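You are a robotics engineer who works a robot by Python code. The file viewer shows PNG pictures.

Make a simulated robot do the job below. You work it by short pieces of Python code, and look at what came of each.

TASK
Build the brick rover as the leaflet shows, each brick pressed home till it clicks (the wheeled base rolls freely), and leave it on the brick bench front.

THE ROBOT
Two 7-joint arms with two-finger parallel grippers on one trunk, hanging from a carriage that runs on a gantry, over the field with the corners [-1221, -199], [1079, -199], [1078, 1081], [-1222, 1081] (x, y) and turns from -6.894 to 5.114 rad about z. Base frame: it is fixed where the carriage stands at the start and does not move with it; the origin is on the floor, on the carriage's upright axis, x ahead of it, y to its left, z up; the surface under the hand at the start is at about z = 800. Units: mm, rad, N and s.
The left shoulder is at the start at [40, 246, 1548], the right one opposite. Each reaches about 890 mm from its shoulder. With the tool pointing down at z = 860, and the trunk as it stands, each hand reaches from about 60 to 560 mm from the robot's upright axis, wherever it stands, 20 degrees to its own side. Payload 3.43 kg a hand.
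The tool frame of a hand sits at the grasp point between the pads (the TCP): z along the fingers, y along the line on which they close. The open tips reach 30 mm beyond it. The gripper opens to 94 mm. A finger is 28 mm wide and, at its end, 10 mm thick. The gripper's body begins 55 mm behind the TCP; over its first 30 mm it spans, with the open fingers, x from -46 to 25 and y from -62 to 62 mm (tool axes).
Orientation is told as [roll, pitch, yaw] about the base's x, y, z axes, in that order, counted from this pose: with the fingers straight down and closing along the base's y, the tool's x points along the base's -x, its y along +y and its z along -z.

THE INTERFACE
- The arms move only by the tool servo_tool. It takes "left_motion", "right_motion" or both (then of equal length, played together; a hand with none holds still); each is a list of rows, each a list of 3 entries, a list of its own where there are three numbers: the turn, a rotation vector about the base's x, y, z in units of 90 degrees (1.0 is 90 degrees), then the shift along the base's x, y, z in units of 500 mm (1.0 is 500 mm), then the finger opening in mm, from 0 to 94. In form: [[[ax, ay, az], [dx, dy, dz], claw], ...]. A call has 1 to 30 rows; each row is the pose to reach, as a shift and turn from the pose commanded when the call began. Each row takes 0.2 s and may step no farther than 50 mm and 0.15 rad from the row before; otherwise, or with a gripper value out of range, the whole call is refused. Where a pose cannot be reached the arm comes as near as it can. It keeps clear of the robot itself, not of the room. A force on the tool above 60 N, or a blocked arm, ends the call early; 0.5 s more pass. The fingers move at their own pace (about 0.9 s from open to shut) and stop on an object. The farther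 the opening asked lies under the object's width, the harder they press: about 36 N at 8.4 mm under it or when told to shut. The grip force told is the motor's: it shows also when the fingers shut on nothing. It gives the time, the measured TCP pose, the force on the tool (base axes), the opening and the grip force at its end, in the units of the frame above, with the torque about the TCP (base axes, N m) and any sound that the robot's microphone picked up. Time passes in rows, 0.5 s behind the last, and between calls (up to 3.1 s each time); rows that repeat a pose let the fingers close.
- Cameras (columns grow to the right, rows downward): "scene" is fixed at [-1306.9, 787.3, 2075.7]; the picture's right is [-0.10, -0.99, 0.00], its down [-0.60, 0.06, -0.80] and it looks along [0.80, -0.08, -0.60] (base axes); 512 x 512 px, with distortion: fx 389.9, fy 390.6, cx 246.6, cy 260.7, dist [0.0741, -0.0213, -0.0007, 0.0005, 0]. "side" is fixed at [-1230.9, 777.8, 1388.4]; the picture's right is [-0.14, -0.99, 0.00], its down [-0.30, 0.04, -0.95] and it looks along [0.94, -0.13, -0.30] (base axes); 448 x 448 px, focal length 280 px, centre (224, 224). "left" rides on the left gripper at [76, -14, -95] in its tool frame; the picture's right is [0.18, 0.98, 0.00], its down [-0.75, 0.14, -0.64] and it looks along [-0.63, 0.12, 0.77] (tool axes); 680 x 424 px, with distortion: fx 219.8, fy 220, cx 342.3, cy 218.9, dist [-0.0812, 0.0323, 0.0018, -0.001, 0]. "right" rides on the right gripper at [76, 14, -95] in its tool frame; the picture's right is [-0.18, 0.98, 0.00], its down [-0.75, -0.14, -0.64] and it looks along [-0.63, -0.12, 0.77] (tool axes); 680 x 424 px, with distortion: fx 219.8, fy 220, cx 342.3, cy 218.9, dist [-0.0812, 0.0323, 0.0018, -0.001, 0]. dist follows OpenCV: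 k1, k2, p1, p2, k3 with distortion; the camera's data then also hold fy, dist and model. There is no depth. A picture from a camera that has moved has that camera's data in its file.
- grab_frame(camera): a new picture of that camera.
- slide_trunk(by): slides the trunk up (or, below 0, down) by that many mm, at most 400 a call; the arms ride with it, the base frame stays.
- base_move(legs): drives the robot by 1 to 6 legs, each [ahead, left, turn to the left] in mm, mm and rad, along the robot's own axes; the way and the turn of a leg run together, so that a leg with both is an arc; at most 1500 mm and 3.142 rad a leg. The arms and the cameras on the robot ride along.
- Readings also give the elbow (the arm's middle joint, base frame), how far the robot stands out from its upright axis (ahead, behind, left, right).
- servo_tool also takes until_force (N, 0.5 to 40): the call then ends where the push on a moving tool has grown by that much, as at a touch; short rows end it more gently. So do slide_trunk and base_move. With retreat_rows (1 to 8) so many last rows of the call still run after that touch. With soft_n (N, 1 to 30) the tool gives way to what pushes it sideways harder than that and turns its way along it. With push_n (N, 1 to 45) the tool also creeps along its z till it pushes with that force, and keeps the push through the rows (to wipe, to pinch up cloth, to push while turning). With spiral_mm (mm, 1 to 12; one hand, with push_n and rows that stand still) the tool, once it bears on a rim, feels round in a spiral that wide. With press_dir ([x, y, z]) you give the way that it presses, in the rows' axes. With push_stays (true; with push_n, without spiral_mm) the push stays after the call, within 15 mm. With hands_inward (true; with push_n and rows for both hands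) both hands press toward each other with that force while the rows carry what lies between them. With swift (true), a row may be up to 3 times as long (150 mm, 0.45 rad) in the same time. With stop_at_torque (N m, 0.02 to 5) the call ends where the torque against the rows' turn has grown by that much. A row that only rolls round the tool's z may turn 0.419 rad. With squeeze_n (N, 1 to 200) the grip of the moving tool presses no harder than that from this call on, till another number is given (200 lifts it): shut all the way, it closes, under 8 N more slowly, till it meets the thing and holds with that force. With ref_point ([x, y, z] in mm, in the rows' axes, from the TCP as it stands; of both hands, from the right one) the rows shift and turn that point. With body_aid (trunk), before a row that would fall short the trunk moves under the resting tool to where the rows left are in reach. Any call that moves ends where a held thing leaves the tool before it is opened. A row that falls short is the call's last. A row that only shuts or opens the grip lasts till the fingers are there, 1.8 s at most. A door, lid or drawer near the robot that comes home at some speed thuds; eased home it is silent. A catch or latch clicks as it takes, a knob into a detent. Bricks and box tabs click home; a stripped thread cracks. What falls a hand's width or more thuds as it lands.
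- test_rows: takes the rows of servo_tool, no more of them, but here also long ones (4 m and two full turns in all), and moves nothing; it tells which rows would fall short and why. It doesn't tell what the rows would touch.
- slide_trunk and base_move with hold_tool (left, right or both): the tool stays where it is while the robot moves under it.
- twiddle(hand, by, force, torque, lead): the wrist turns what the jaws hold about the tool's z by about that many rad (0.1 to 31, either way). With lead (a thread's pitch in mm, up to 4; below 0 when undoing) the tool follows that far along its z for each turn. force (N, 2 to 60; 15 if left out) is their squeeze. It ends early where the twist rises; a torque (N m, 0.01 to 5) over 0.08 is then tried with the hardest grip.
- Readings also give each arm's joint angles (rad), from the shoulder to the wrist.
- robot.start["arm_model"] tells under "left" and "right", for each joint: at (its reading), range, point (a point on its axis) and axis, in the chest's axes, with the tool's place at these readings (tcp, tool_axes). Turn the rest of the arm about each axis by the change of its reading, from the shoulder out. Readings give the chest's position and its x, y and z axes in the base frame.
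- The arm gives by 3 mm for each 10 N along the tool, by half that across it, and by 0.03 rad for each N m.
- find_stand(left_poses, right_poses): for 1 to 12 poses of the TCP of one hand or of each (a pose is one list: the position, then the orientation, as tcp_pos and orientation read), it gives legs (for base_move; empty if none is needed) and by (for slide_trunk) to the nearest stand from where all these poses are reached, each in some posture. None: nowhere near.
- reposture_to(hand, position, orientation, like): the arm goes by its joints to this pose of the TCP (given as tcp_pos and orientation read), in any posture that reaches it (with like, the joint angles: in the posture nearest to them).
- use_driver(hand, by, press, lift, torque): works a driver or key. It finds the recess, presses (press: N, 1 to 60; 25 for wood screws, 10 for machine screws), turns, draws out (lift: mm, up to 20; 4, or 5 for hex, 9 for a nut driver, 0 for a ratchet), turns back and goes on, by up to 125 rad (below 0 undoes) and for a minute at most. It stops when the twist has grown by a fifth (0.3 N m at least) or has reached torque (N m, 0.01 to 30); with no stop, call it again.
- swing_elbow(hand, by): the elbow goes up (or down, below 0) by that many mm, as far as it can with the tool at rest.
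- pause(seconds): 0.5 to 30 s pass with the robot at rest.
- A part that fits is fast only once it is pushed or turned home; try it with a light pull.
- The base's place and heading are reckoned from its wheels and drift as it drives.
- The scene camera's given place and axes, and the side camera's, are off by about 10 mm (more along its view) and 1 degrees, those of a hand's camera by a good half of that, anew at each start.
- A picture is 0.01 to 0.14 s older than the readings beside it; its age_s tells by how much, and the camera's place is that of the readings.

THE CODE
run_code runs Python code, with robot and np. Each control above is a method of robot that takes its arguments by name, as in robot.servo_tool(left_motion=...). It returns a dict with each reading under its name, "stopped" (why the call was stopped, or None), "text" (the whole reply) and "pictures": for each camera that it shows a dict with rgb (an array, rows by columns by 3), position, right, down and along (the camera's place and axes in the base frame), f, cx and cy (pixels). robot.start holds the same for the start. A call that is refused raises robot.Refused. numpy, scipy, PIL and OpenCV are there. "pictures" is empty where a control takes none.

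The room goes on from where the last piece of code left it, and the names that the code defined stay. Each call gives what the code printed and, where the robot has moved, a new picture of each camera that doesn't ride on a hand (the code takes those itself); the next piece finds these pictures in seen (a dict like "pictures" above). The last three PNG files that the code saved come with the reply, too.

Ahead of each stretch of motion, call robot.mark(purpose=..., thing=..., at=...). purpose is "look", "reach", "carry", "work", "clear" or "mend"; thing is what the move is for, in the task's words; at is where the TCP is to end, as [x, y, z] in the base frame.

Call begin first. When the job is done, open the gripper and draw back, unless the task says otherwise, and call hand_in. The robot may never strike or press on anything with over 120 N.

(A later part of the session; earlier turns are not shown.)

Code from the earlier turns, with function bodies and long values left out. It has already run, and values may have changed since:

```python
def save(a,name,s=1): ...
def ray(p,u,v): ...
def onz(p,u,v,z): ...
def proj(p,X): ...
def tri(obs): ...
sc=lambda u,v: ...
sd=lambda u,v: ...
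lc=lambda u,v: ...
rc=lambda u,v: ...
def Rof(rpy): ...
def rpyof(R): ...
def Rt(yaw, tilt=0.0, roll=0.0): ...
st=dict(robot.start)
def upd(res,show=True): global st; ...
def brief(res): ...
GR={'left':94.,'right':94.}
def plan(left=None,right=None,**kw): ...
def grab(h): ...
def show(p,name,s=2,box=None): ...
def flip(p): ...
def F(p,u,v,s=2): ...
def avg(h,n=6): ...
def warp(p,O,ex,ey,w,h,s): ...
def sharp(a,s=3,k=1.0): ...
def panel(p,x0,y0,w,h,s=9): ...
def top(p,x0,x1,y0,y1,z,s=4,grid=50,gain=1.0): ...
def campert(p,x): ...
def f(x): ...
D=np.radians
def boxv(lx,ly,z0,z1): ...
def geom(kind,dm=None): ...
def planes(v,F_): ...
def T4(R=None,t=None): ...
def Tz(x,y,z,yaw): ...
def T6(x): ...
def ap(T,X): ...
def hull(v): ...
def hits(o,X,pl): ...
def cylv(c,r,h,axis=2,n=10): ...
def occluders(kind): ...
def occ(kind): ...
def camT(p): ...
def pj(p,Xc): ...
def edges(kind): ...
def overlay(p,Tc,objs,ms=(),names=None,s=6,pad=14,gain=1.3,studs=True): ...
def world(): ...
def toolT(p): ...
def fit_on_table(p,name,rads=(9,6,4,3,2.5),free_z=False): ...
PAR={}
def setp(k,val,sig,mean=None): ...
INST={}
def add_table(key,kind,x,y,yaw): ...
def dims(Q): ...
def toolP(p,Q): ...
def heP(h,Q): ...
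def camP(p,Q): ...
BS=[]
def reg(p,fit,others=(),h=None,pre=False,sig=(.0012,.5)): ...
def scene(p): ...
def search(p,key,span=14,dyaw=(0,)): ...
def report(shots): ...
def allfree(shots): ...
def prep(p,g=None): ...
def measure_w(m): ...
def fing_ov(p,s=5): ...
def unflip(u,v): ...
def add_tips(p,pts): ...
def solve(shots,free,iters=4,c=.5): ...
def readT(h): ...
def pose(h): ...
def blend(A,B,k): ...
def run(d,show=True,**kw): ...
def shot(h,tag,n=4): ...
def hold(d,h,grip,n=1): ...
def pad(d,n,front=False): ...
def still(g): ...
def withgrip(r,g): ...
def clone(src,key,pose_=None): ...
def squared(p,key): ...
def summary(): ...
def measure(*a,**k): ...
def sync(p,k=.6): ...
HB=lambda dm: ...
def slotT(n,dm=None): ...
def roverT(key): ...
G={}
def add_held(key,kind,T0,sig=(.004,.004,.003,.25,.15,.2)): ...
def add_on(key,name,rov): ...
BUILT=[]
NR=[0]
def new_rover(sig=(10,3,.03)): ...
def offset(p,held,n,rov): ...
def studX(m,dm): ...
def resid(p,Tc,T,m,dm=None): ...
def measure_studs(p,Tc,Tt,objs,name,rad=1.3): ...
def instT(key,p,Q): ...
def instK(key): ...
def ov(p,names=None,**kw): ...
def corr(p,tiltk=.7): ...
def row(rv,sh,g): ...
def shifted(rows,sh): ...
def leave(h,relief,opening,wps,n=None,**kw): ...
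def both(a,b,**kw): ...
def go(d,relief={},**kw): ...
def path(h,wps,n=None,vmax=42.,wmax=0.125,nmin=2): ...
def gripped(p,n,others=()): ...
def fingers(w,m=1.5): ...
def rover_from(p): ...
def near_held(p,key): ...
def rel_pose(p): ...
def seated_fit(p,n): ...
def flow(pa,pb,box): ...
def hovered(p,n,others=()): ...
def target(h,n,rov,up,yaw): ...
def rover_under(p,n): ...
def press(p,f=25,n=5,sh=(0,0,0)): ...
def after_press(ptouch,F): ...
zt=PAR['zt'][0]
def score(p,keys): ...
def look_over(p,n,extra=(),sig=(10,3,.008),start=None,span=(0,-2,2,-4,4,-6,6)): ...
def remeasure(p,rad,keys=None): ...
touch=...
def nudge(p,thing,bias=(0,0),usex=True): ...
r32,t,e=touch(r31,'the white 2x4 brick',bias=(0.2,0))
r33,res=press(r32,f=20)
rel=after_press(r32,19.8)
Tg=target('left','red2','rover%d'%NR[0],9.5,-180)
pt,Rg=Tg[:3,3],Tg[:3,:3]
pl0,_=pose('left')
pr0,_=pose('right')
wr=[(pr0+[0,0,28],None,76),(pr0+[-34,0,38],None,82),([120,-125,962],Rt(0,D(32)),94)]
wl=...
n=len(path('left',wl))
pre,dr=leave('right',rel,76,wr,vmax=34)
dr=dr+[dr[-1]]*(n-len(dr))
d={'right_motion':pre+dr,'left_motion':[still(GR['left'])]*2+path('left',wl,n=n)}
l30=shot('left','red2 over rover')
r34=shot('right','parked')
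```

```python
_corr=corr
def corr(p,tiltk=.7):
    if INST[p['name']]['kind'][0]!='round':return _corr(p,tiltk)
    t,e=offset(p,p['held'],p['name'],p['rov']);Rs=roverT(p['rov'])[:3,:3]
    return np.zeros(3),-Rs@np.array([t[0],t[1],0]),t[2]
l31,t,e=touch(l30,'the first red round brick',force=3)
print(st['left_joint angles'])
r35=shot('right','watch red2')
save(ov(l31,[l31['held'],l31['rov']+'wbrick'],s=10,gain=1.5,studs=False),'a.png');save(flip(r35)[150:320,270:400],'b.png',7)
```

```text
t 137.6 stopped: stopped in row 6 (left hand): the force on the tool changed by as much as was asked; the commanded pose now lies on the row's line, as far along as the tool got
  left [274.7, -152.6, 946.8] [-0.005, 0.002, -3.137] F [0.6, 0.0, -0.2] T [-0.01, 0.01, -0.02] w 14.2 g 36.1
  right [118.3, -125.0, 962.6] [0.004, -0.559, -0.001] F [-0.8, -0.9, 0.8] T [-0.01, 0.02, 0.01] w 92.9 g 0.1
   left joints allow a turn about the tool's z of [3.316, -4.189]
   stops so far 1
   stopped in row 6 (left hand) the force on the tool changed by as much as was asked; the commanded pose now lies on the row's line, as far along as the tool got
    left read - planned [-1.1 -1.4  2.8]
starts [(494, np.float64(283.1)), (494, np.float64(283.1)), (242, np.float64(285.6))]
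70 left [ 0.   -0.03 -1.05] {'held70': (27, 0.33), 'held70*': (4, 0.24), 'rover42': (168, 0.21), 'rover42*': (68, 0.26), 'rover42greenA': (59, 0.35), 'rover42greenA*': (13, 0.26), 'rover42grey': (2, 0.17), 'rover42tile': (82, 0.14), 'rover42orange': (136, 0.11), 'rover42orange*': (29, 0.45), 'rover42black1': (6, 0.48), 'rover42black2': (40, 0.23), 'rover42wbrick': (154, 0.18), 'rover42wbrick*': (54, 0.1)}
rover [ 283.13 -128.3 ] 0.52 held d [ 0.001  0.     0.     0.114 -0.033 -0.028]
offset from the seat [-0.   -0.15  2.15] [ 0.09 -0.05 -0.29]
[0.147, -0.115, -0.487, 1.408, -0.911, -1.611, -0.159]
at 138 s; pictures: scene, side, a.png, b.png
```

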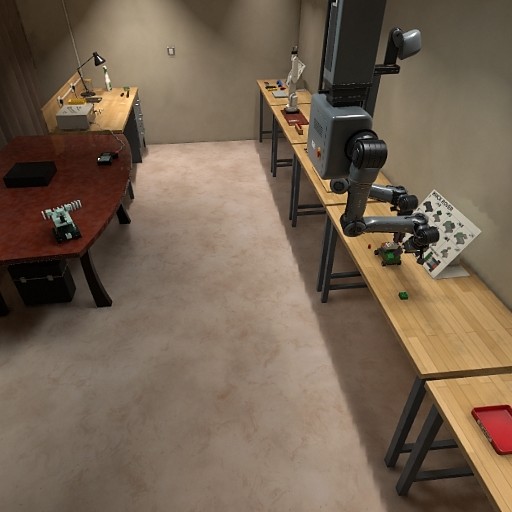

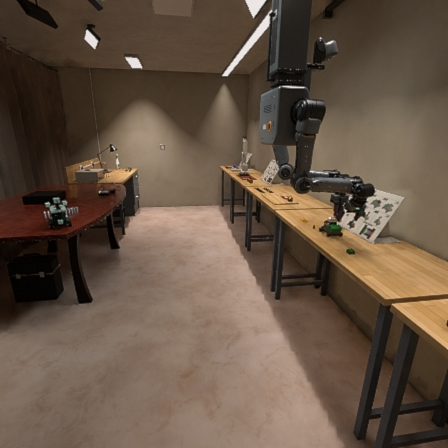

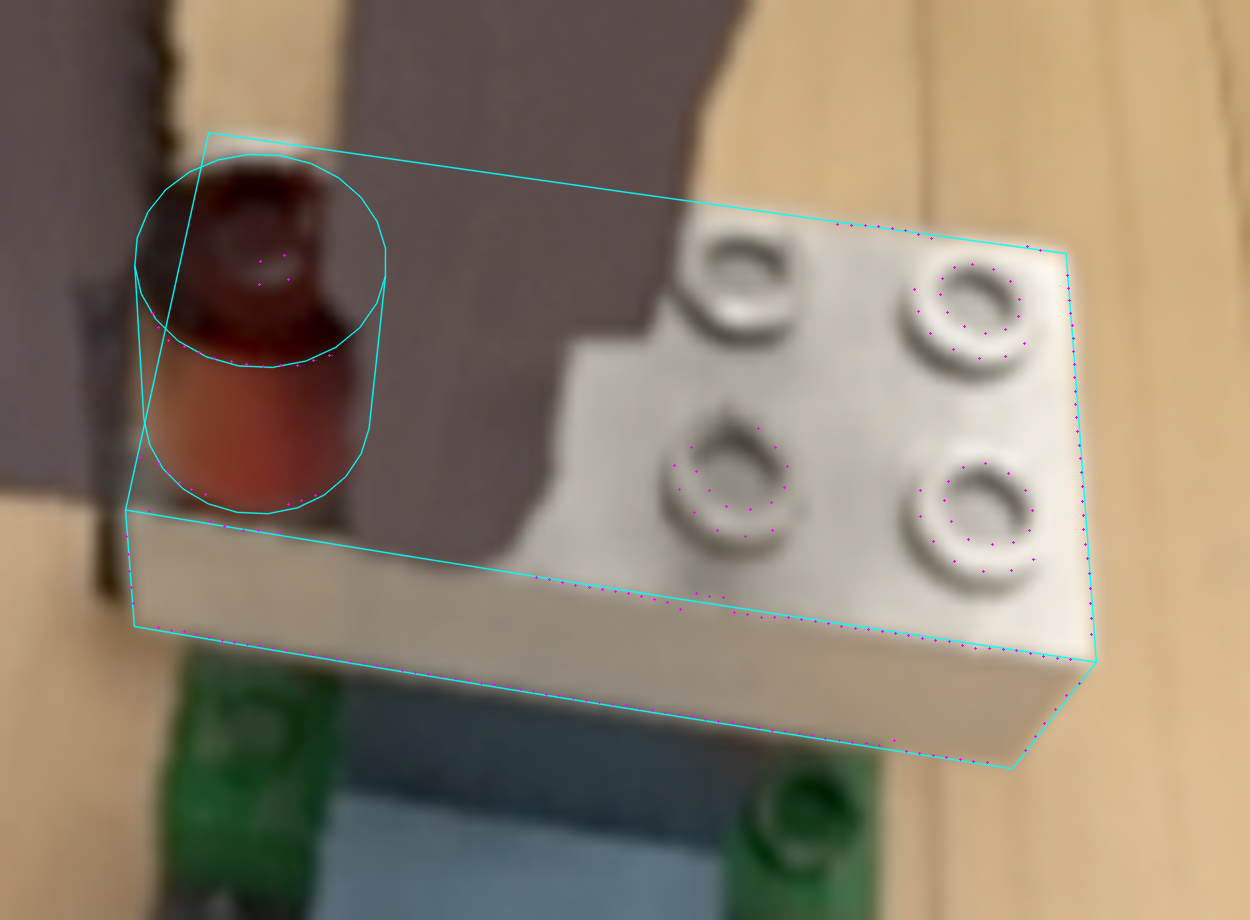

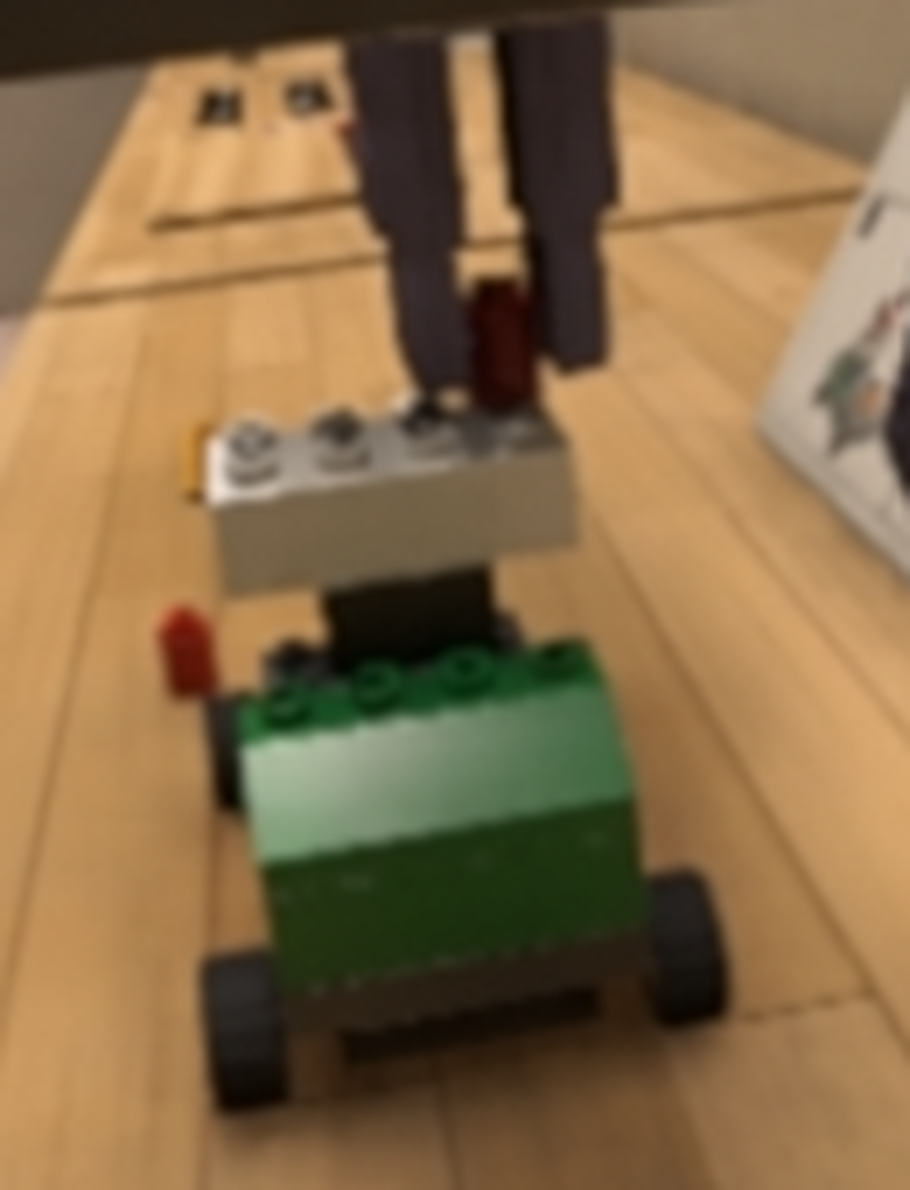

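```python
l32,res=press(l31,f=9)
r36=shot('right','watch red2 pressed')
save(ov(l32,[l32['held'],l32['rov']+'wbrick'],s=10,gain=1.5,studs=False),'a.png');save(flip(r36)[150:320,270:400],'b.png',7)
```

```text
t 138.8 stopped: None
  left [274.0, -152.8, 946.1] [-0.005, 0.002, -3.139] F [0.5, 2.6, 8.0] T [0.13, -0.01, -0.02] w 14.2 g 36.4
  right [118.3, -124.9, 962.4] [0.004, -0.559, -0.001] F [-0.3, 0.0, 0.5] T [-0.02, 0.03, -0.02] w 92.9 g 0.1
   left_mean force [-0.14, 1.28, 6.02]
   right_mean force [-0.3, 0.03, 0.34]
   left joints allow a turn about the tool's z of [3.491, -4.014]
   heard click
   stops so far 1
    left read - planned [-0.7 -0.2 -0.7]
starts [(497, np.float64(281.9)), (497, np.float64(281.9)), (497, np.float64(281.9)), (202, np.float64(278.2)), (262, np.float64(284.6)), (182, np.float64(276.0)), (190, np.float64(287.0))]
71 left [0.   0.01 0.51] {'held71': (27, 0.28), 'rover43': (170, 0.2), 'rover43*': (62, 0.24), 'rover43greenA': (62, 0.31), 'rover43greenA*': (16, 0.36), 'rover43grey': (2, 0.11), 'rover43tile': (81, 0.16), 'rover43orange': (138, 0.13), 'rover43orange*': (33, 0.38), 'rover43black1': (5, 0.55), 'rover43black2': (40, 0.29), 'rover43wbrick': (152, 0.19), 'rover43wbrick*': (52, 0.17)}
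rover [ 281.86 -127.86] 0.52 held d [ 0.     0.     0.     0.176 -0.036 -0.045]
offset from the seat [ 0.08 -0.33 -0.34] [ 0.11  0.04 -0.39]
at 139 s; pictures: scene, side, a.png, b.png
```

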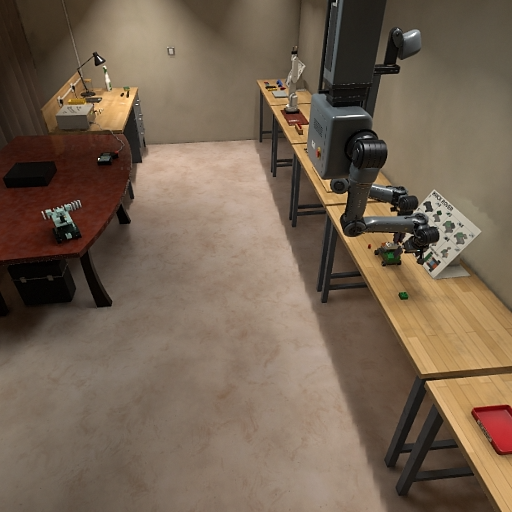

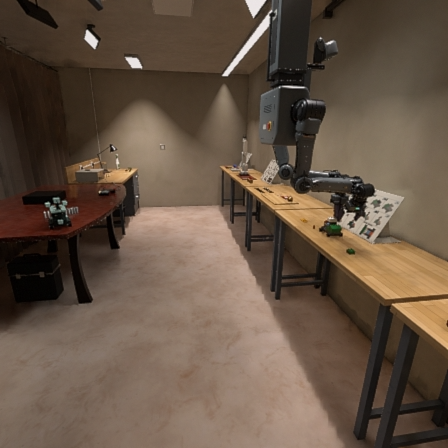

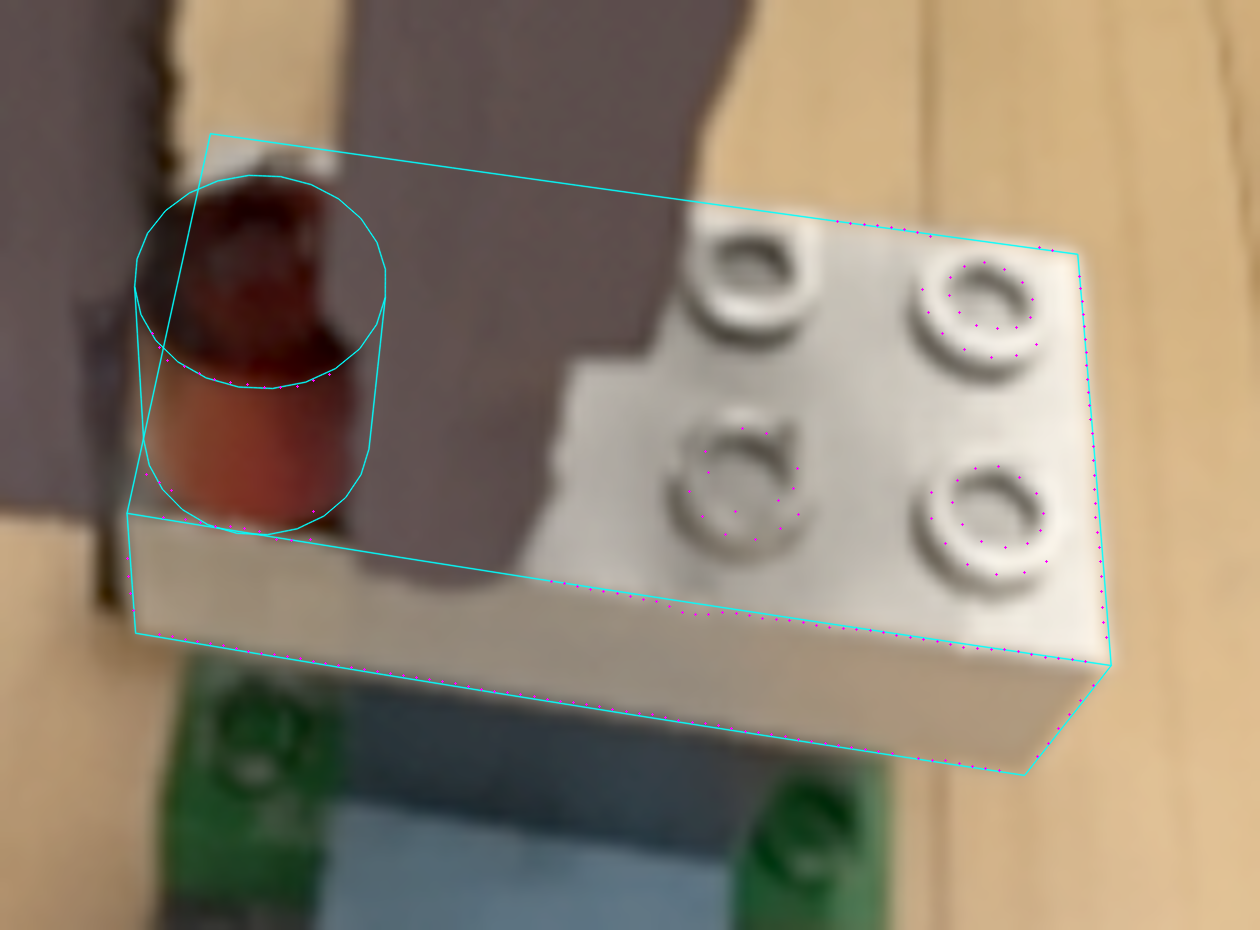

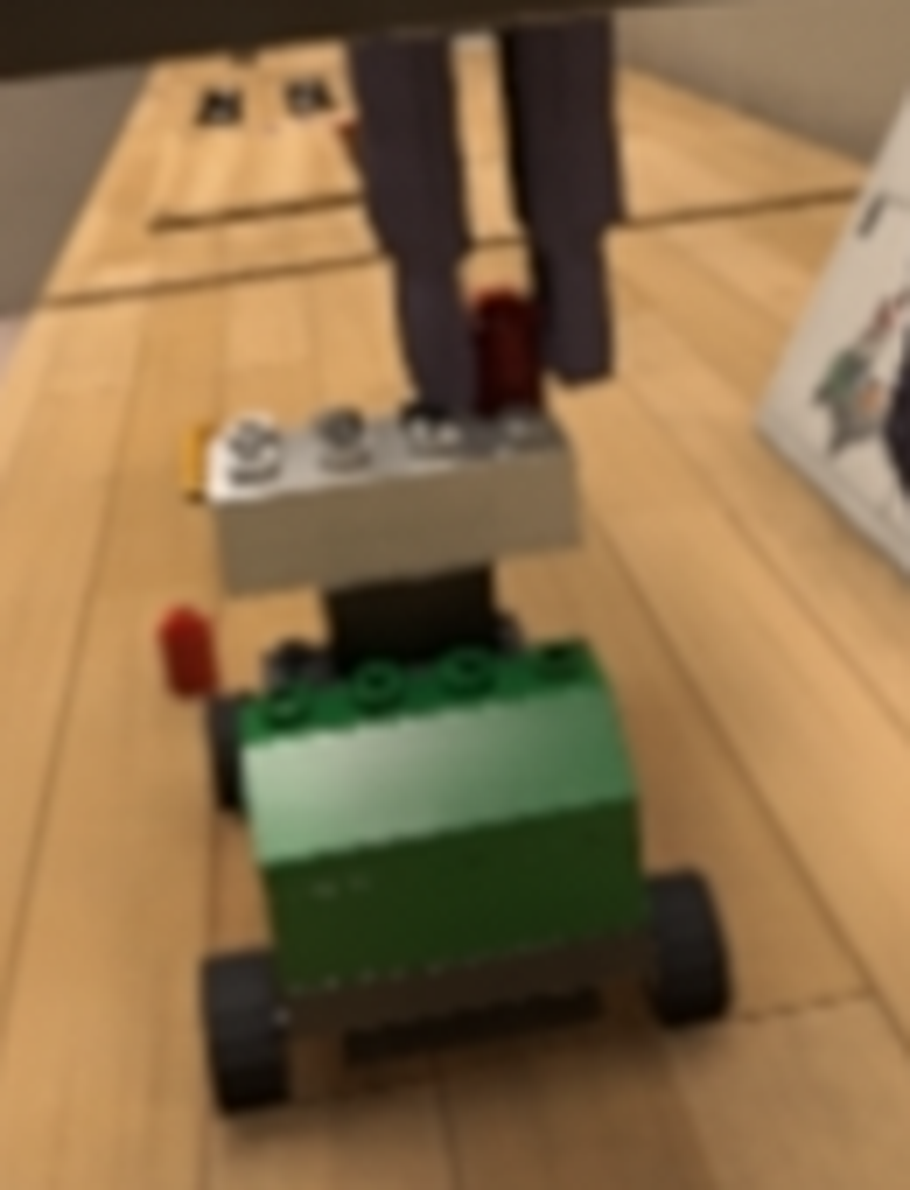

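```python
BUILT.append('red2')
rel=after_press(l31,8.3)
pl0,_=pose('left');x1,y1,_=PAR['ored1']
wl=[(pl0+[0,0,30],None,28),(pl0+[50,34,26],None,30),([x1-2,y1-2,905],Rt(D(-180)),32),([x1,y1,868],None,32),([x1,y1,zt+38.7],None,32)]
pre,dl=leave('left',rel,28,wl,vmax=30);dl=pre+dl;dl=dl+[withgrip(dl[-1],0)]
d={'left_motion':dl}
print(len(dl),robot.test_rows(**d)['text'])
for a in dl:print((pl0+500*np.array(a[1])-[0,0,rel]).round(),round(a[2]))
robot.mark(purpose='reach',thing='the second red round brick',at=[round(x1,1),round(y1,1),round(zt+38.7,1)])
res=go(d,{'left':rel})
l33=shot('left','red1 gripped');gripped(l33,'red1')
save(ov(l33,s=14),'a.png');r37=shot('right','watch');save(flip(r37)[150:320,270:400],'b.png',7)
```

```text
15 every row is in reach
[ 275. -153.  946.] 0
[ 275. -153.  946.] 28
[ 275. -153.  958.] 28
[ 278. -150.  975.] 28
[ 301. -135.  973.] 29
[ 324. -119.  972.] 30
[ 342. -108.  955.] 30
[359. -96. 937.] 31
[377. -85. 920.] 32
[392. -75. 901.] 32
[394. -73. 874.] 32
[394. -73. 853.] 32
[394. -73. 841.] 32
[394. -73. 837.] 32
[394. -73. 837.] 0
t 143.1 stopped: None
  left [394.5, -72.2, 834.8] [-0.002, 0.002, -3.137] F [-0.6, 0.0, 0.7] T [-0.02, 0.01, -0.01] w 14.2 g 36.0
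  right [118.2, -124.9, 962.5] [0.004, -0.559, -0.001] F [-0.4, 0.5, -0.3] T [0.0, 0.01, -0.01] w 92.9 g 0.0
   left joints allow a turn about the tool's z of [4.363, -3.316]
   stops so far 1
    left read - planned [ 0.3  0.6 -1.9]
72 left [-0.    0.   -0.03] {'red1_g': (26, 0.25), 'red1_g*': (8, 0.2)}
red1 in the tool [-8.600e-01 -3.000e-02  3.673e+01] moved by [ 0.238  0.669 -0.108] [-0.1  0. ]
at 143 s; pictures: scene, side, a.png, b.png
```

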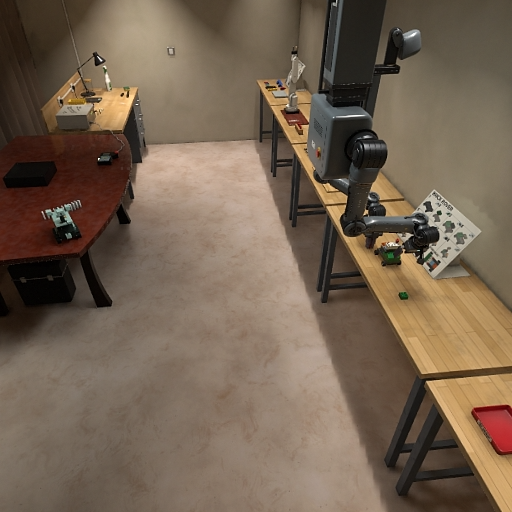

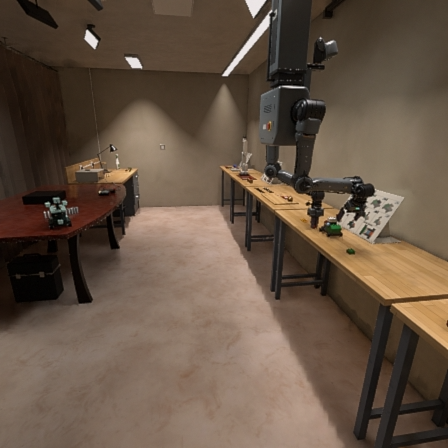

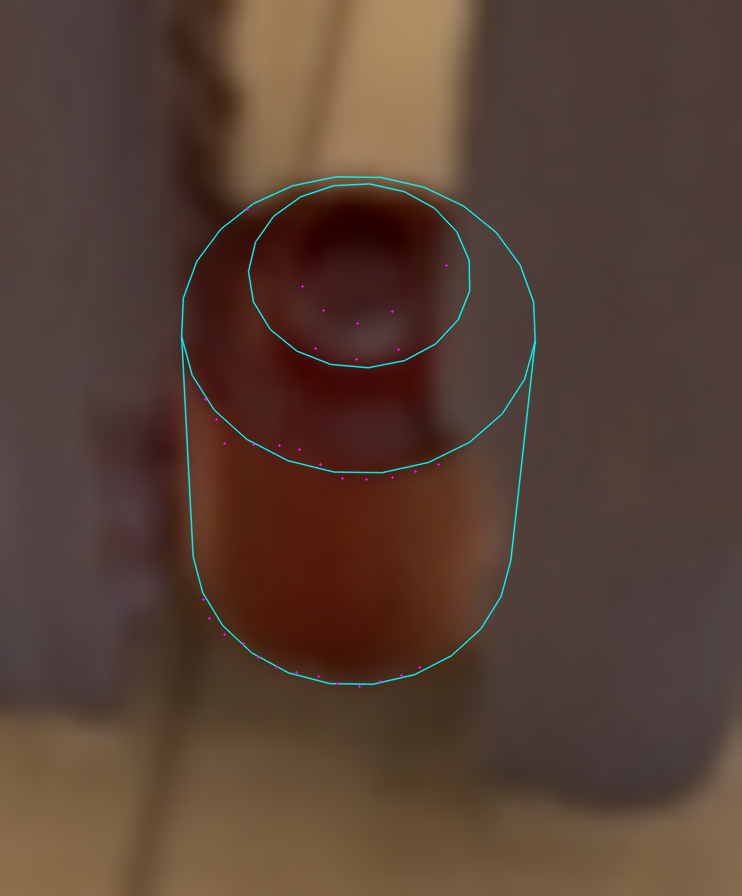

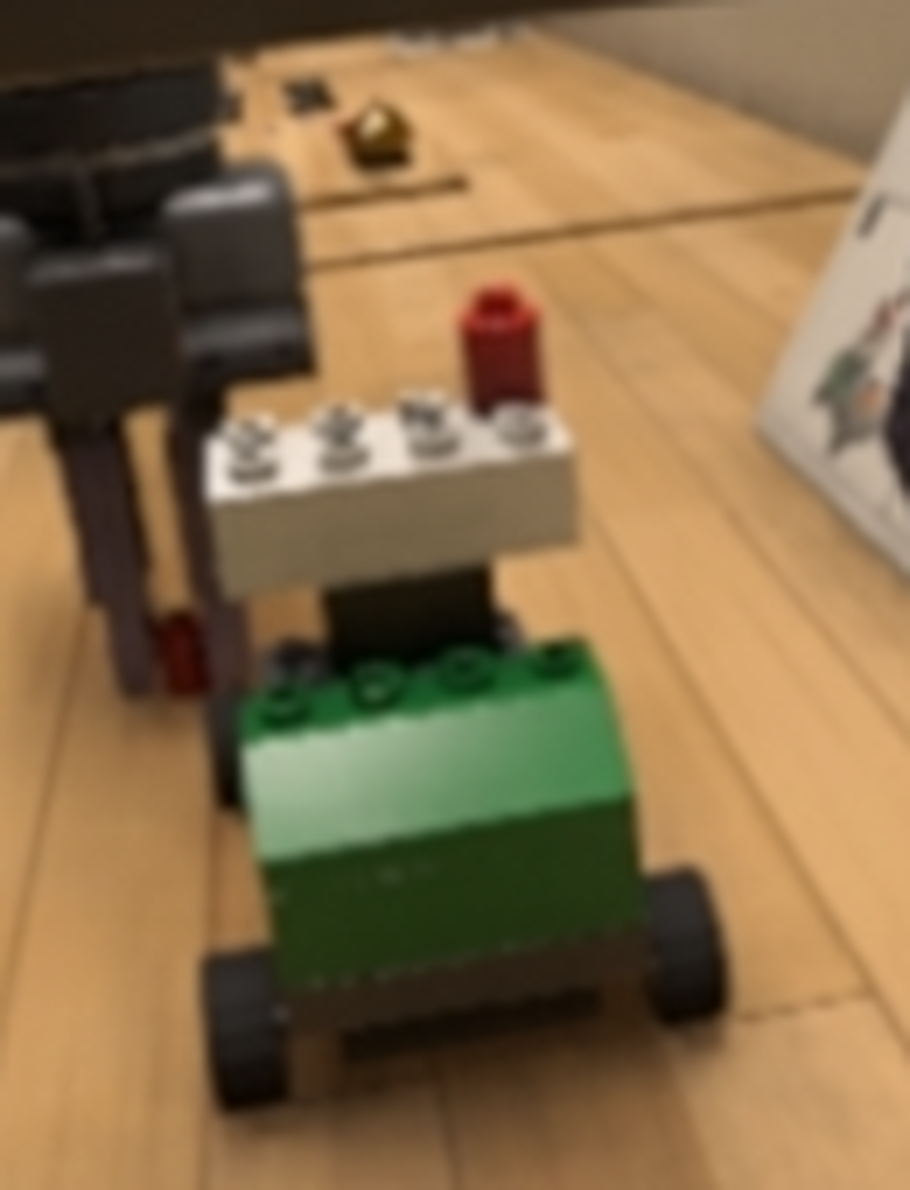

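```python
import inspect
print(G['left'], NR, BUILT)
print(pose('left'), pose('right'))
```

```text
[[ 7.31070786e-01  6.82300111e-01  1.43654727e-03 -8.55427663e-01]
 [ 6.82301537e-01 -7.31070131e-01 -1.03741226e-03 -2.57562021e-02]
 [ 3.42390306e-04  1.73858021e-03 -9.99998430e-01  3.67259912e+01]
 [ 0.00000000e+00  0.00000000e+00  0.00000000e+00  1.00000000e+00]] [43] ['greenB', 'greenA', 'grey', 'wplate', 'tile', 'orange', 'gslope', 'black1', 'black2', 'wbrick', 'red2']
(array([394.8362842 , -72.39970197, 835.30067374]), array([[ 9.99994396e-01,  3.17604830e-03,  1.05874700e-03],
       [ 3.17517390e-03, -9.99994618e-01,  8.26538017e-04],
       [ 1.06136643e-03, -8.23171679e-04, -9.99999098e-01]])) (array([ 119.575, -124.95 ,  962.125]), array([[-8.47982365e-01, -2.80181802e-04,  5.30024368e-01],
       [ 2.11785406e-04,  9.99999601e-01,  8.67454418e-04],
       [-5.30024399e-01,  8.47837475e-04, -8.47981968e-01]]))
at 143 s; pictures: none, as the robot has not moved
```

```python
G['left']=T4(np.diag([1.,-1,-1]),G['left'][:3,3])
Tg=target('left','red1','rover%d'%NR[0],9.5,-180);pt,Rg=Tg[:3,3],Tg[:3,:3]
pl0,Rl0=pose('left');print(pt,Rg.round(3), roverT('rover%d'%NR[0]).round(2))
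d=plan(left=[(pl0+[0,0,35],None,None),(pl0+[-8,-3,100],None,None),(pt+[50,14,16],Rg,None),(pt+[6,2,8],None,None),(pt,None,None)],vmax=34)
for r in d['left_motion']: print((pl0+np.array(r[1])*500).round(1),np.round(r[0],3),r[2])
print(robot.test_rows(**d)['text'])
```

```text
[ 275.76603766 -104.3906529   952.82364113] [[ 1.     0.009  0.   ]
 [ 0.009 -1.     0.   ]
 [ 0.     0.    -1.   ]] [[ 1.0000e+00 -1.0000e-02  0.0000e+00  2.8313e+02]
 [ 1.0000e-02  1.0000e+00  0.0000e+00 -1.2830e+02]
 [ 0.0000e+00  0.0000e+00  1.0000e+00  7.9797e+02]
 [ 0.0000e+00  0.0000e+00  0.0000e+00  1.0000e+00]]
[394.8 -72.4 848.8] [-0.  0.  0.] 0.0
[394.5 -72.5 872.8] [-0.  0.  0.] 0.0
[390.9 -73.9 902.6] [-0.  0.  0.] 0.0
[387.2 -75.3 932.4] [-0.  0.  0.] 0.0
[363.6 -81.1 948.1] [-0.     0.     0.001] 0.0
[337.8 -87.4 962.2] [-0.     0.001  0.003] 0.0
[310.6 -94.5 966.1] [-0.001  0.001  0.004] 0.0
[ 289.2 -100.4  962.2] [-0.001  0.001  0.004] 0.0
[ 278.4 -103.5  956.4] [-0.001  0.001  0.004] 0.0
[ 275.8 -104.4  952.8] [-0.001  0.001  0.004] 0.0
every row is in reach
at 143 s; pictures: scene, side
```

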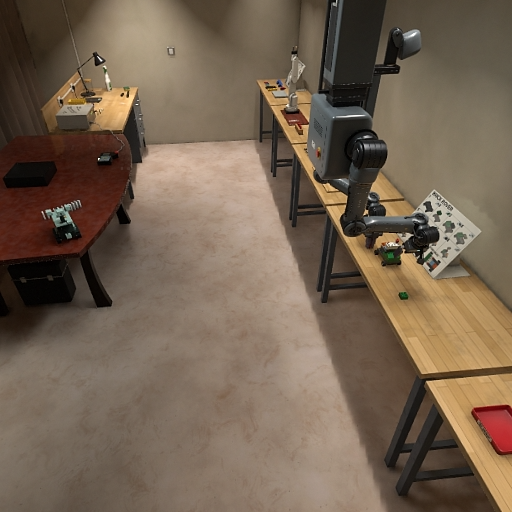

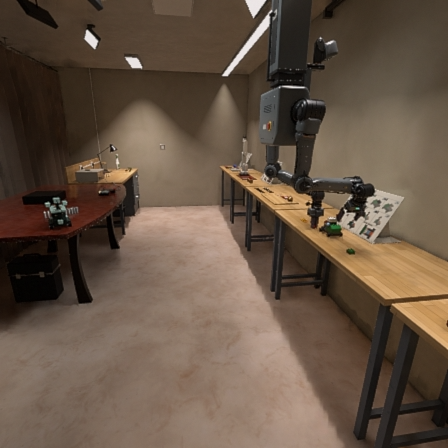

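```python
robot.mark(purpose='carry',thing='the second red round brick',at=pt.round(1).tolist())
res=run(d)
p=shot('left','red1 over');t,e=look_over(p,'red1')
save(flip(shot('right','x'))[150:320,270:400],'b.png',7)
```

```text
t 145.5 stopped: None
  left [275.4, -104.2, 954.1] [-0.002, 0.002, -3.137] F [-0.1, 0.2, -0.8] T [-0.01, -0.01, -0.03] w 14.2 g 35.5
  right [118.3, -125.0, 962.6] [0.004, -0.559, -0.001] F [0.4, -0.5, 0.2] T [0.0, 0.02, -0.03] w 92.9 g 0.0
   left joints allow a turn about the tool's z of [0.873, -4.887]
   stops so far 1
    left read - planned [-0.4  0.2  1.3]
starts [(388, np.float64(283.6)), (388, np.float64(283.6)), (388, np.float64(283.6)), (120, np.float64(280.0)), (158, np.float64(286.4)), (117, np.float64(277.0)), (120, np.float64(288.2))]
73 left [-0.    0.02  0.95] {'held73': (25, 0.35), 'held73*': (9, 0.2), 'rover44': (181, 0.21), 'rover44*': (48, 0.32), 'rover44greenA': (38, 0.26), 'rover44greenA*': (9, 0.31), 'rover44grey': (4, 0.09), 'rover44tile': (49, 0.2), 'rover44orange': (119, 0.25), 'rover44orange*': (36, 0.19), 'rover44black1': (5, 0.73), 'rover44black2': (32, 0.14), 'rover44wbrick': (112, 0.12), 'rover44red2': (64, 0.23), 'rover44red2*': (13, 0.06)}
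rover [ 283.6  -127.57] 0.68 held d [-0.    -0.001  0.    -0.019  0.044  0.012]
offset from the seat [-0.68  0.    9.61] [-0.17 -0.18 -0.36]
at 145 s; pictures: scene, side, b.png
```

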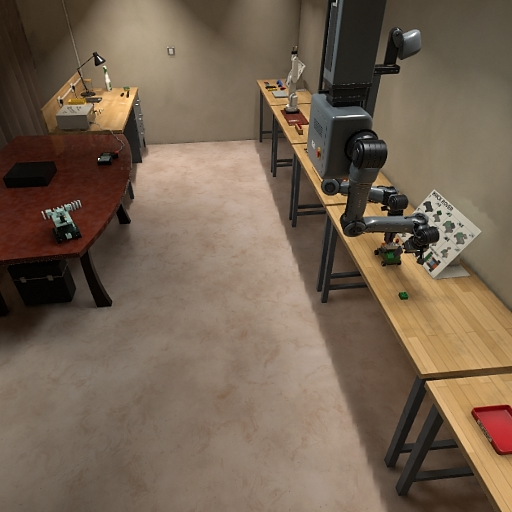

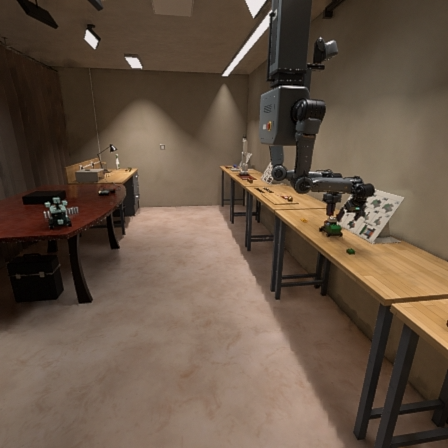

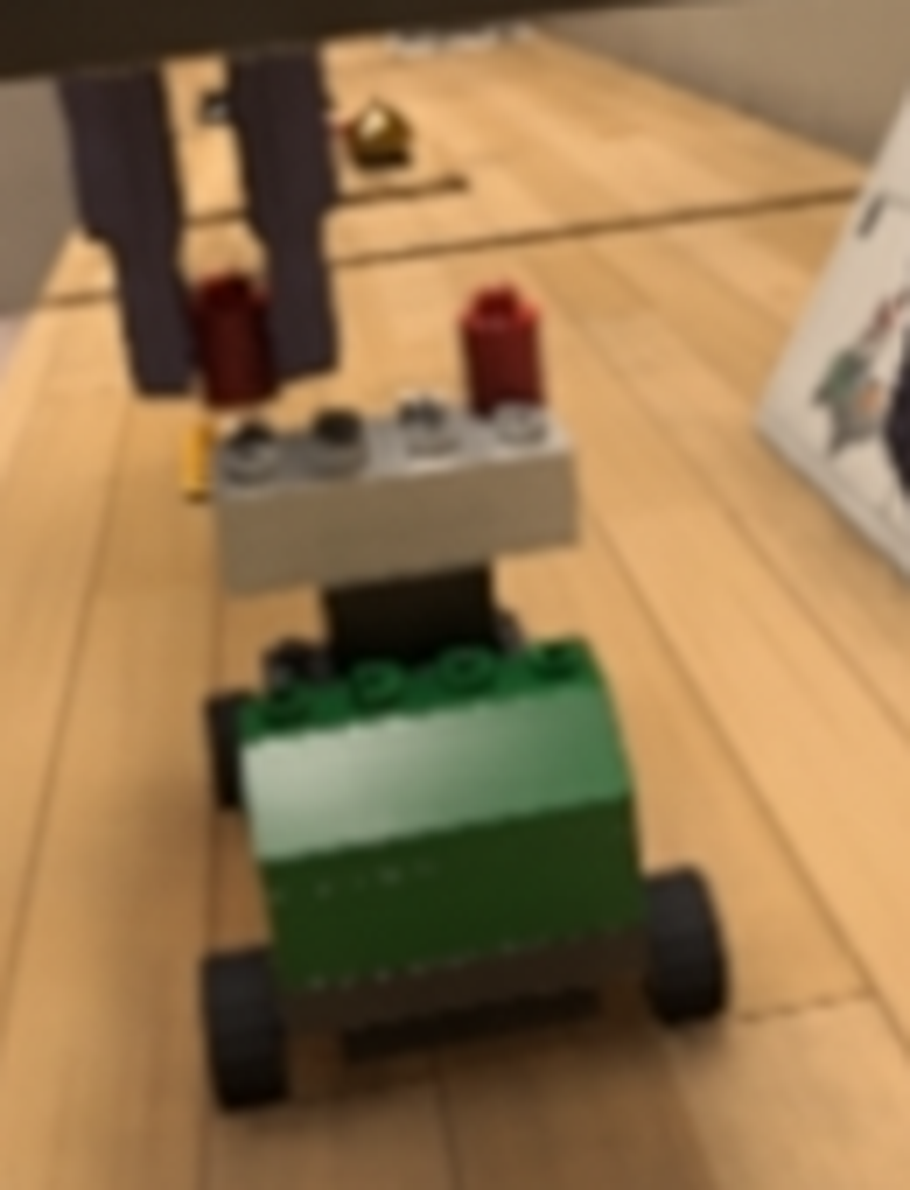

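```python
q,t,e=touch(p,'the second red round brick',force=3)
save(flip(shot('right','x'))[150:320,270:400],'b.png',7)
```

```text
t 146.8 stopped: stopped in row 4 (left hand): the force on the tool changed by as much as was asked; the commanded pose now lies on the row's line, as far along as the tool got
  left [275.3, -104.7, 948.2] [-0.002, 0.002, -3.137] F [0.1, -0.3, 0.4] T [0.01, -0.04, 0.0] w 14.2 g 36.4
  right [118.3, -125.0, 962.5] [0.004, -0.559, -0.001] F [0.0, 0.6, 1.6] T [-0.01, 0.02, -0.03] w 92.9 g 0.2
   left joints allow a turn about the tool's z of [3.316, -4.887]
   stops so far 1
   stopped in row 4 (left hand) the force on the tool changed by as much as was asked; the commanded pose now lies on the row's line, as far along as the tool got
    left read - planned [-0.8 -1.1  6.5]
starts [(384, np.float64(284.8)), (387, np.float64(284.8)), (384, np.float64(284.8))]
74 left [-0.    0.    0.77] {'held74': (25, 0.61), 'held74*': (8, 0.17), 'rover45': (175, 0.21), 'rover45*': (59, 0.31), 'rover45greenA': (43, 0.29), 'rover45greenA*': (5, 0.47), 'rover45grey': (4, 0.3), 'rover45tile': (52, 0.27), 'rover45orange': (117, 0.23), 'rover45orange*': (37, 0.18), 'rover45black1': (4, 0.8), 'rover45black2': (32, 0.12), 'rover45wbrick': (112, 0.1), 'rover45red2': (64, 0.15), 'rover45red2*': (12, 0.14)}
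rover [ 284.82 -127.47] 0.63 held d [-0.    -0.001  0.     0.17   0.139 -0.059]
offset from the seat [-0.98 -0.65  4.26] [-0.17 -0.15 -0.35]
at 147 s; pictures: scene, side, b.png
```

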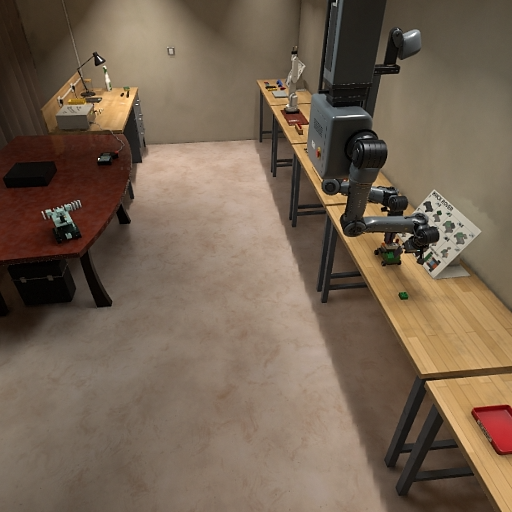

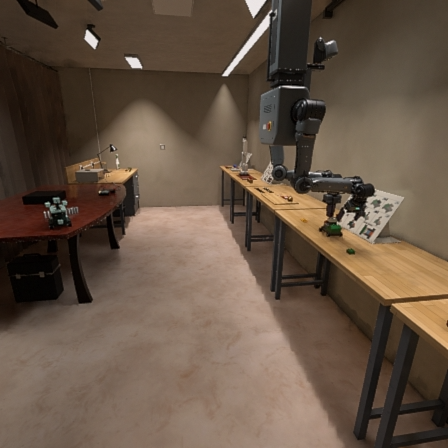

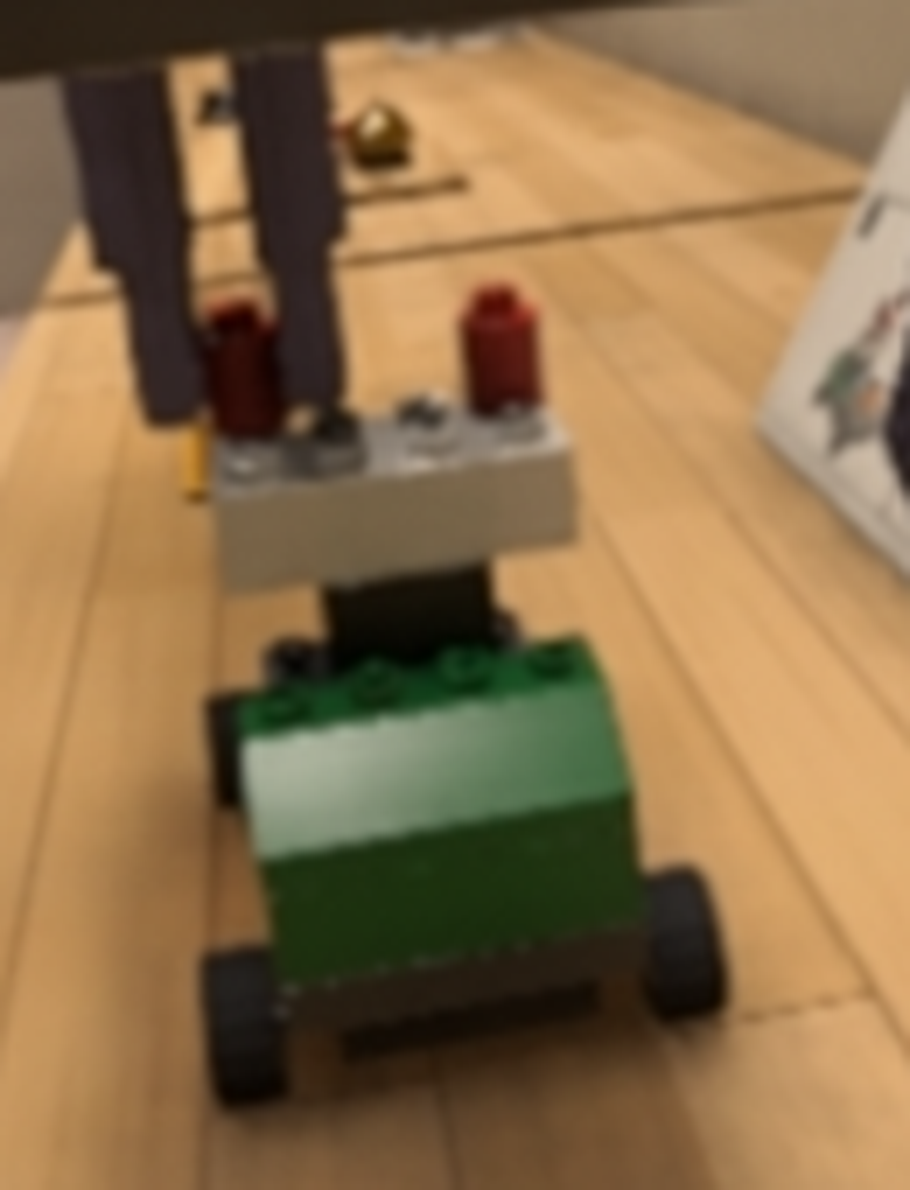

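```python
q,t,e=nudge(q,'the second red round brick')
save(flip(shot('right','x'))[150:320,270:400],'b.png',7)
```

```text
t 148.3 stopped: stopped in row 5 (left hand): the force on the tool changed by as much as was asked; the commanded pose now lies on the row's line, as far along as the tool got
  left [274.5, -103.4, 947.9] [-0.002, 0.002, -3.137] F [0.2, -0.1, 1.1] T [0.0, 0.0, 0.01] w 14.2 g 35.9
  right [118.3, -125.0, 962.6] [0.004, -0.559, -0.001] F [-0.2, -0.2, -0.7] T [0.04, -0.03, -0.01] w 92.9 g 0.0
   left joints allow a turn about the tool's z of [3.316, -4.887]
   stops so far 1
   stopped in row 5 (left hand) the force on the tool changed by as much as was asked; the commanded pose now lies on the row's line, as far along as the tool got
    left read - planned [-2.7  0.2  6.8]
starts [(374, np.float64(283.6)), (374, np.float64(283.6)), (138, np.float64(286.4))]
75 left [ 0.   -0.03  0.08] {'held75': (25, 0.16), 'held75*': (8, 0.26), 'rover46': (167, 0.22), 'rover46*': (63, 0.28), 'rover46greenA': (45, 0.31), 'rover46greenA*': (7, 0.24), 'rover46grey': (1, 0.33), 'rover46tile': (52, 0.14), 'rover46orange': (116, 0.27), 'rover46orange*': (37, 0.2), 'rover46black1': (3, 0.74), 'rover46black2': (32, 0.13), 'rover46wbrick': (106, 0.11), 'rover46red2': (67, 0.19), 'rover46red2*': (13, 0.14)}
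rover [ 283.63 -128.39] 0.53 held d [-0.    -0.    -0.    -0.209 -0.022  0.064]
offset from the seat [-0.43  0.26  4.61] [-0.1  -0.09 -0.27]
at 148 s; pictures: scene, side, b.png
```

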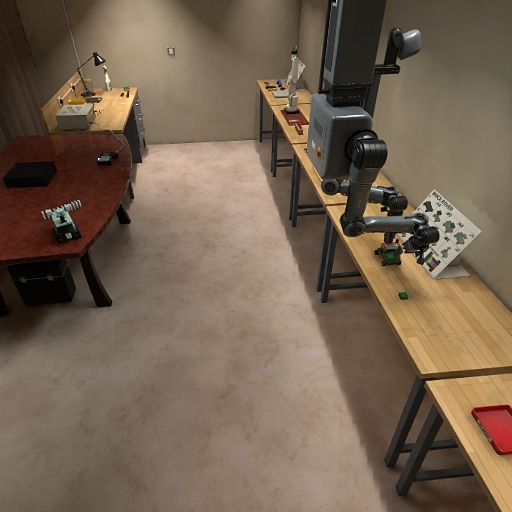

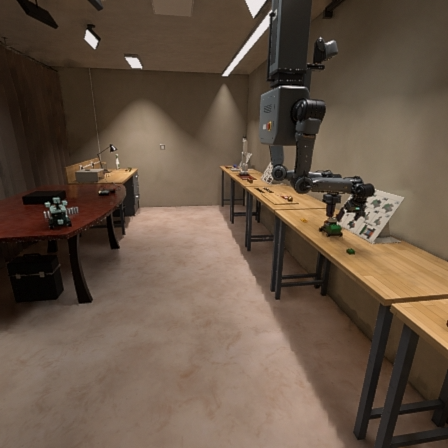

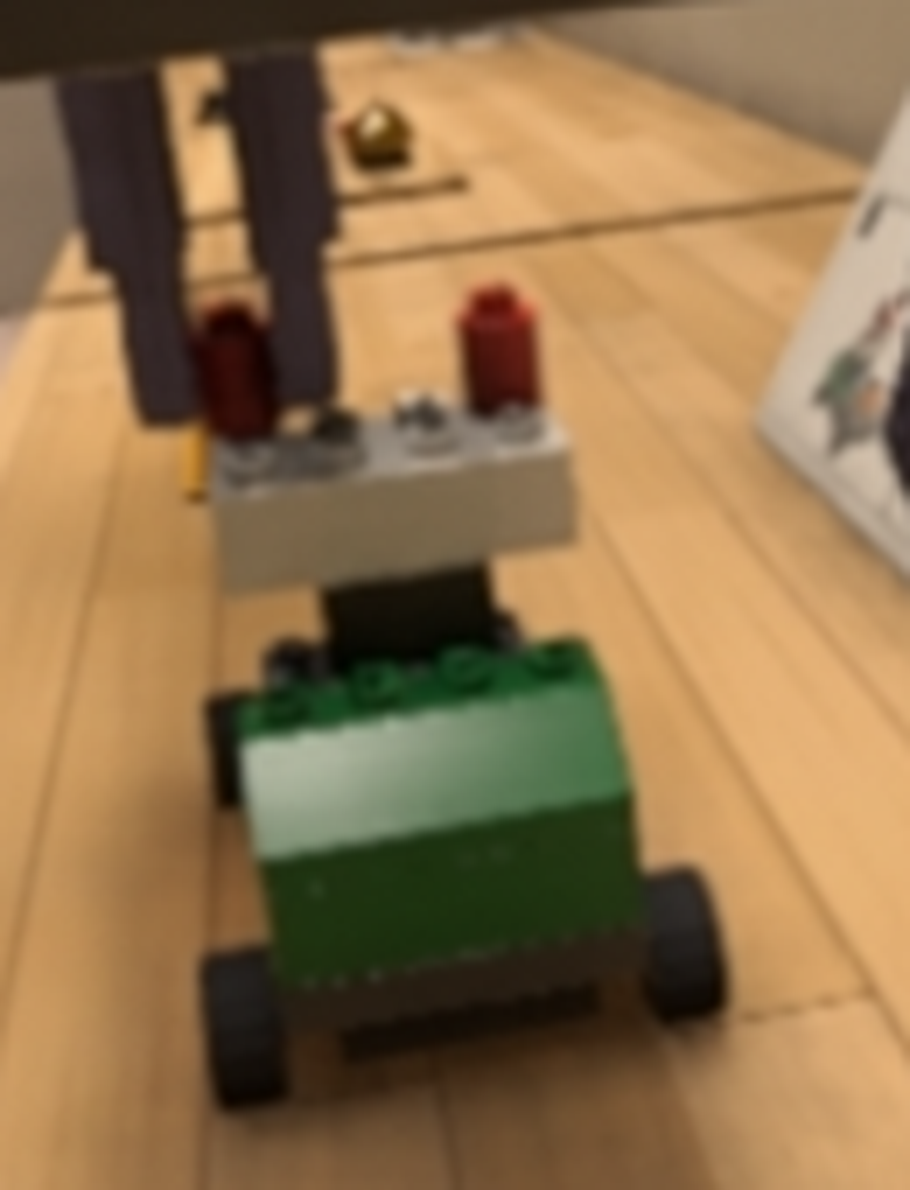

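```python
for b in BS[-10:]:
    s=''
    if 'held' in b:
        try:
            t_,e_=offset(b,b['held'],b['name'],b['rov']); s=(t_.round(2),toolP(b,PAR)[:3,3].round(2),PAR['o'+b['held']].round(2))
        except Exception as ex: s=ex
    print(b['id'],b['h'],b.get('tag'),b.get('name'),s)
print(BS[-1].keys())
```

```text
66 right wbrick over rover wbrick (array([-0.07,  0.3 ,  9.42]), array([ 268.66, -128.82,  932.49]), array([ 0.  , -0.  ,  0.  ,  0.05,  0.05,  0.11]))
67 right wbrick touch wbrick (array([ 0.21, -0.11,  2.59]), array([ 270.96, -129.03,  925.76]), array([-0.  , -0.  ,  0.  ,  0.1 ,  0.01,  0.01]))
68 right wbrick pressed wbrick (array([ 1.09,  0.24, -0.31]), array([ 271.65, -128.73,  922.89]), array([-0.  , -0.  ,  0.  ,  0.14,  0.  , -0.03]))
69 left red2 over rover red2 (array([ 1.31, -0.62,  8.32]), array([ 277.13, -151.86,  953.87]), array([ 0.  ,  0.  ,  0.  , -0.03, -0.12,  0.01]))
70 left red2 touch red2 (array([-0.  , -0.15,  2.15]), array([ 274.78, -152.54,  947.74]), array([ 0.  ,  0.  ,  0.  ,  0.11, -0.03, -0.03]))
71 left red2 pressed red2 (array([-1.18,  0.12, -0.34]), array([ 273.6 , -152.31,  945.26]), array([ 0.  ,  0.  ,  0.  ,  0.18, -0.04, -0.05]))
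72 left red1 gripped None 
73 left red1 over red1 (array([-0.68,  0.  ,  9.61]), array([ 275.45, -103.63,  952.92]), array([-0.  , -0.  ,  0.  , -0.02,  0.04,  0.01]))
74 left red1 touch red1 (array([-0.98, -0.65,  4.26]), array([ 276.22, -104.28,  947.65]), array([-0.  , -0.  ,  0.  ,  0.17,  0.14, -0.06]))
75 left red1 touch red1 (array([-0.43,  0.26,  4.61]), array([ 275.99, -104.15,  947.87]), array([-0.  , -0.  , -0.  , -0.21, -0.02,  0.06]))
dict_keys(['position', 'right', 'down', 'along', 'f', 'cx', 'cy', 'fy', 'dist', 'model', 'age_s', 'rgb', 'h', 'tag', 'tcp', 'Rt', 'w', 'q', 'est', 'flt', 'id', 'pre', 'T0', 'fit', 'all', 'ms', 'rov', 'held', 'name'])
at 148 s; pictures: none, as the robot has not moved
```

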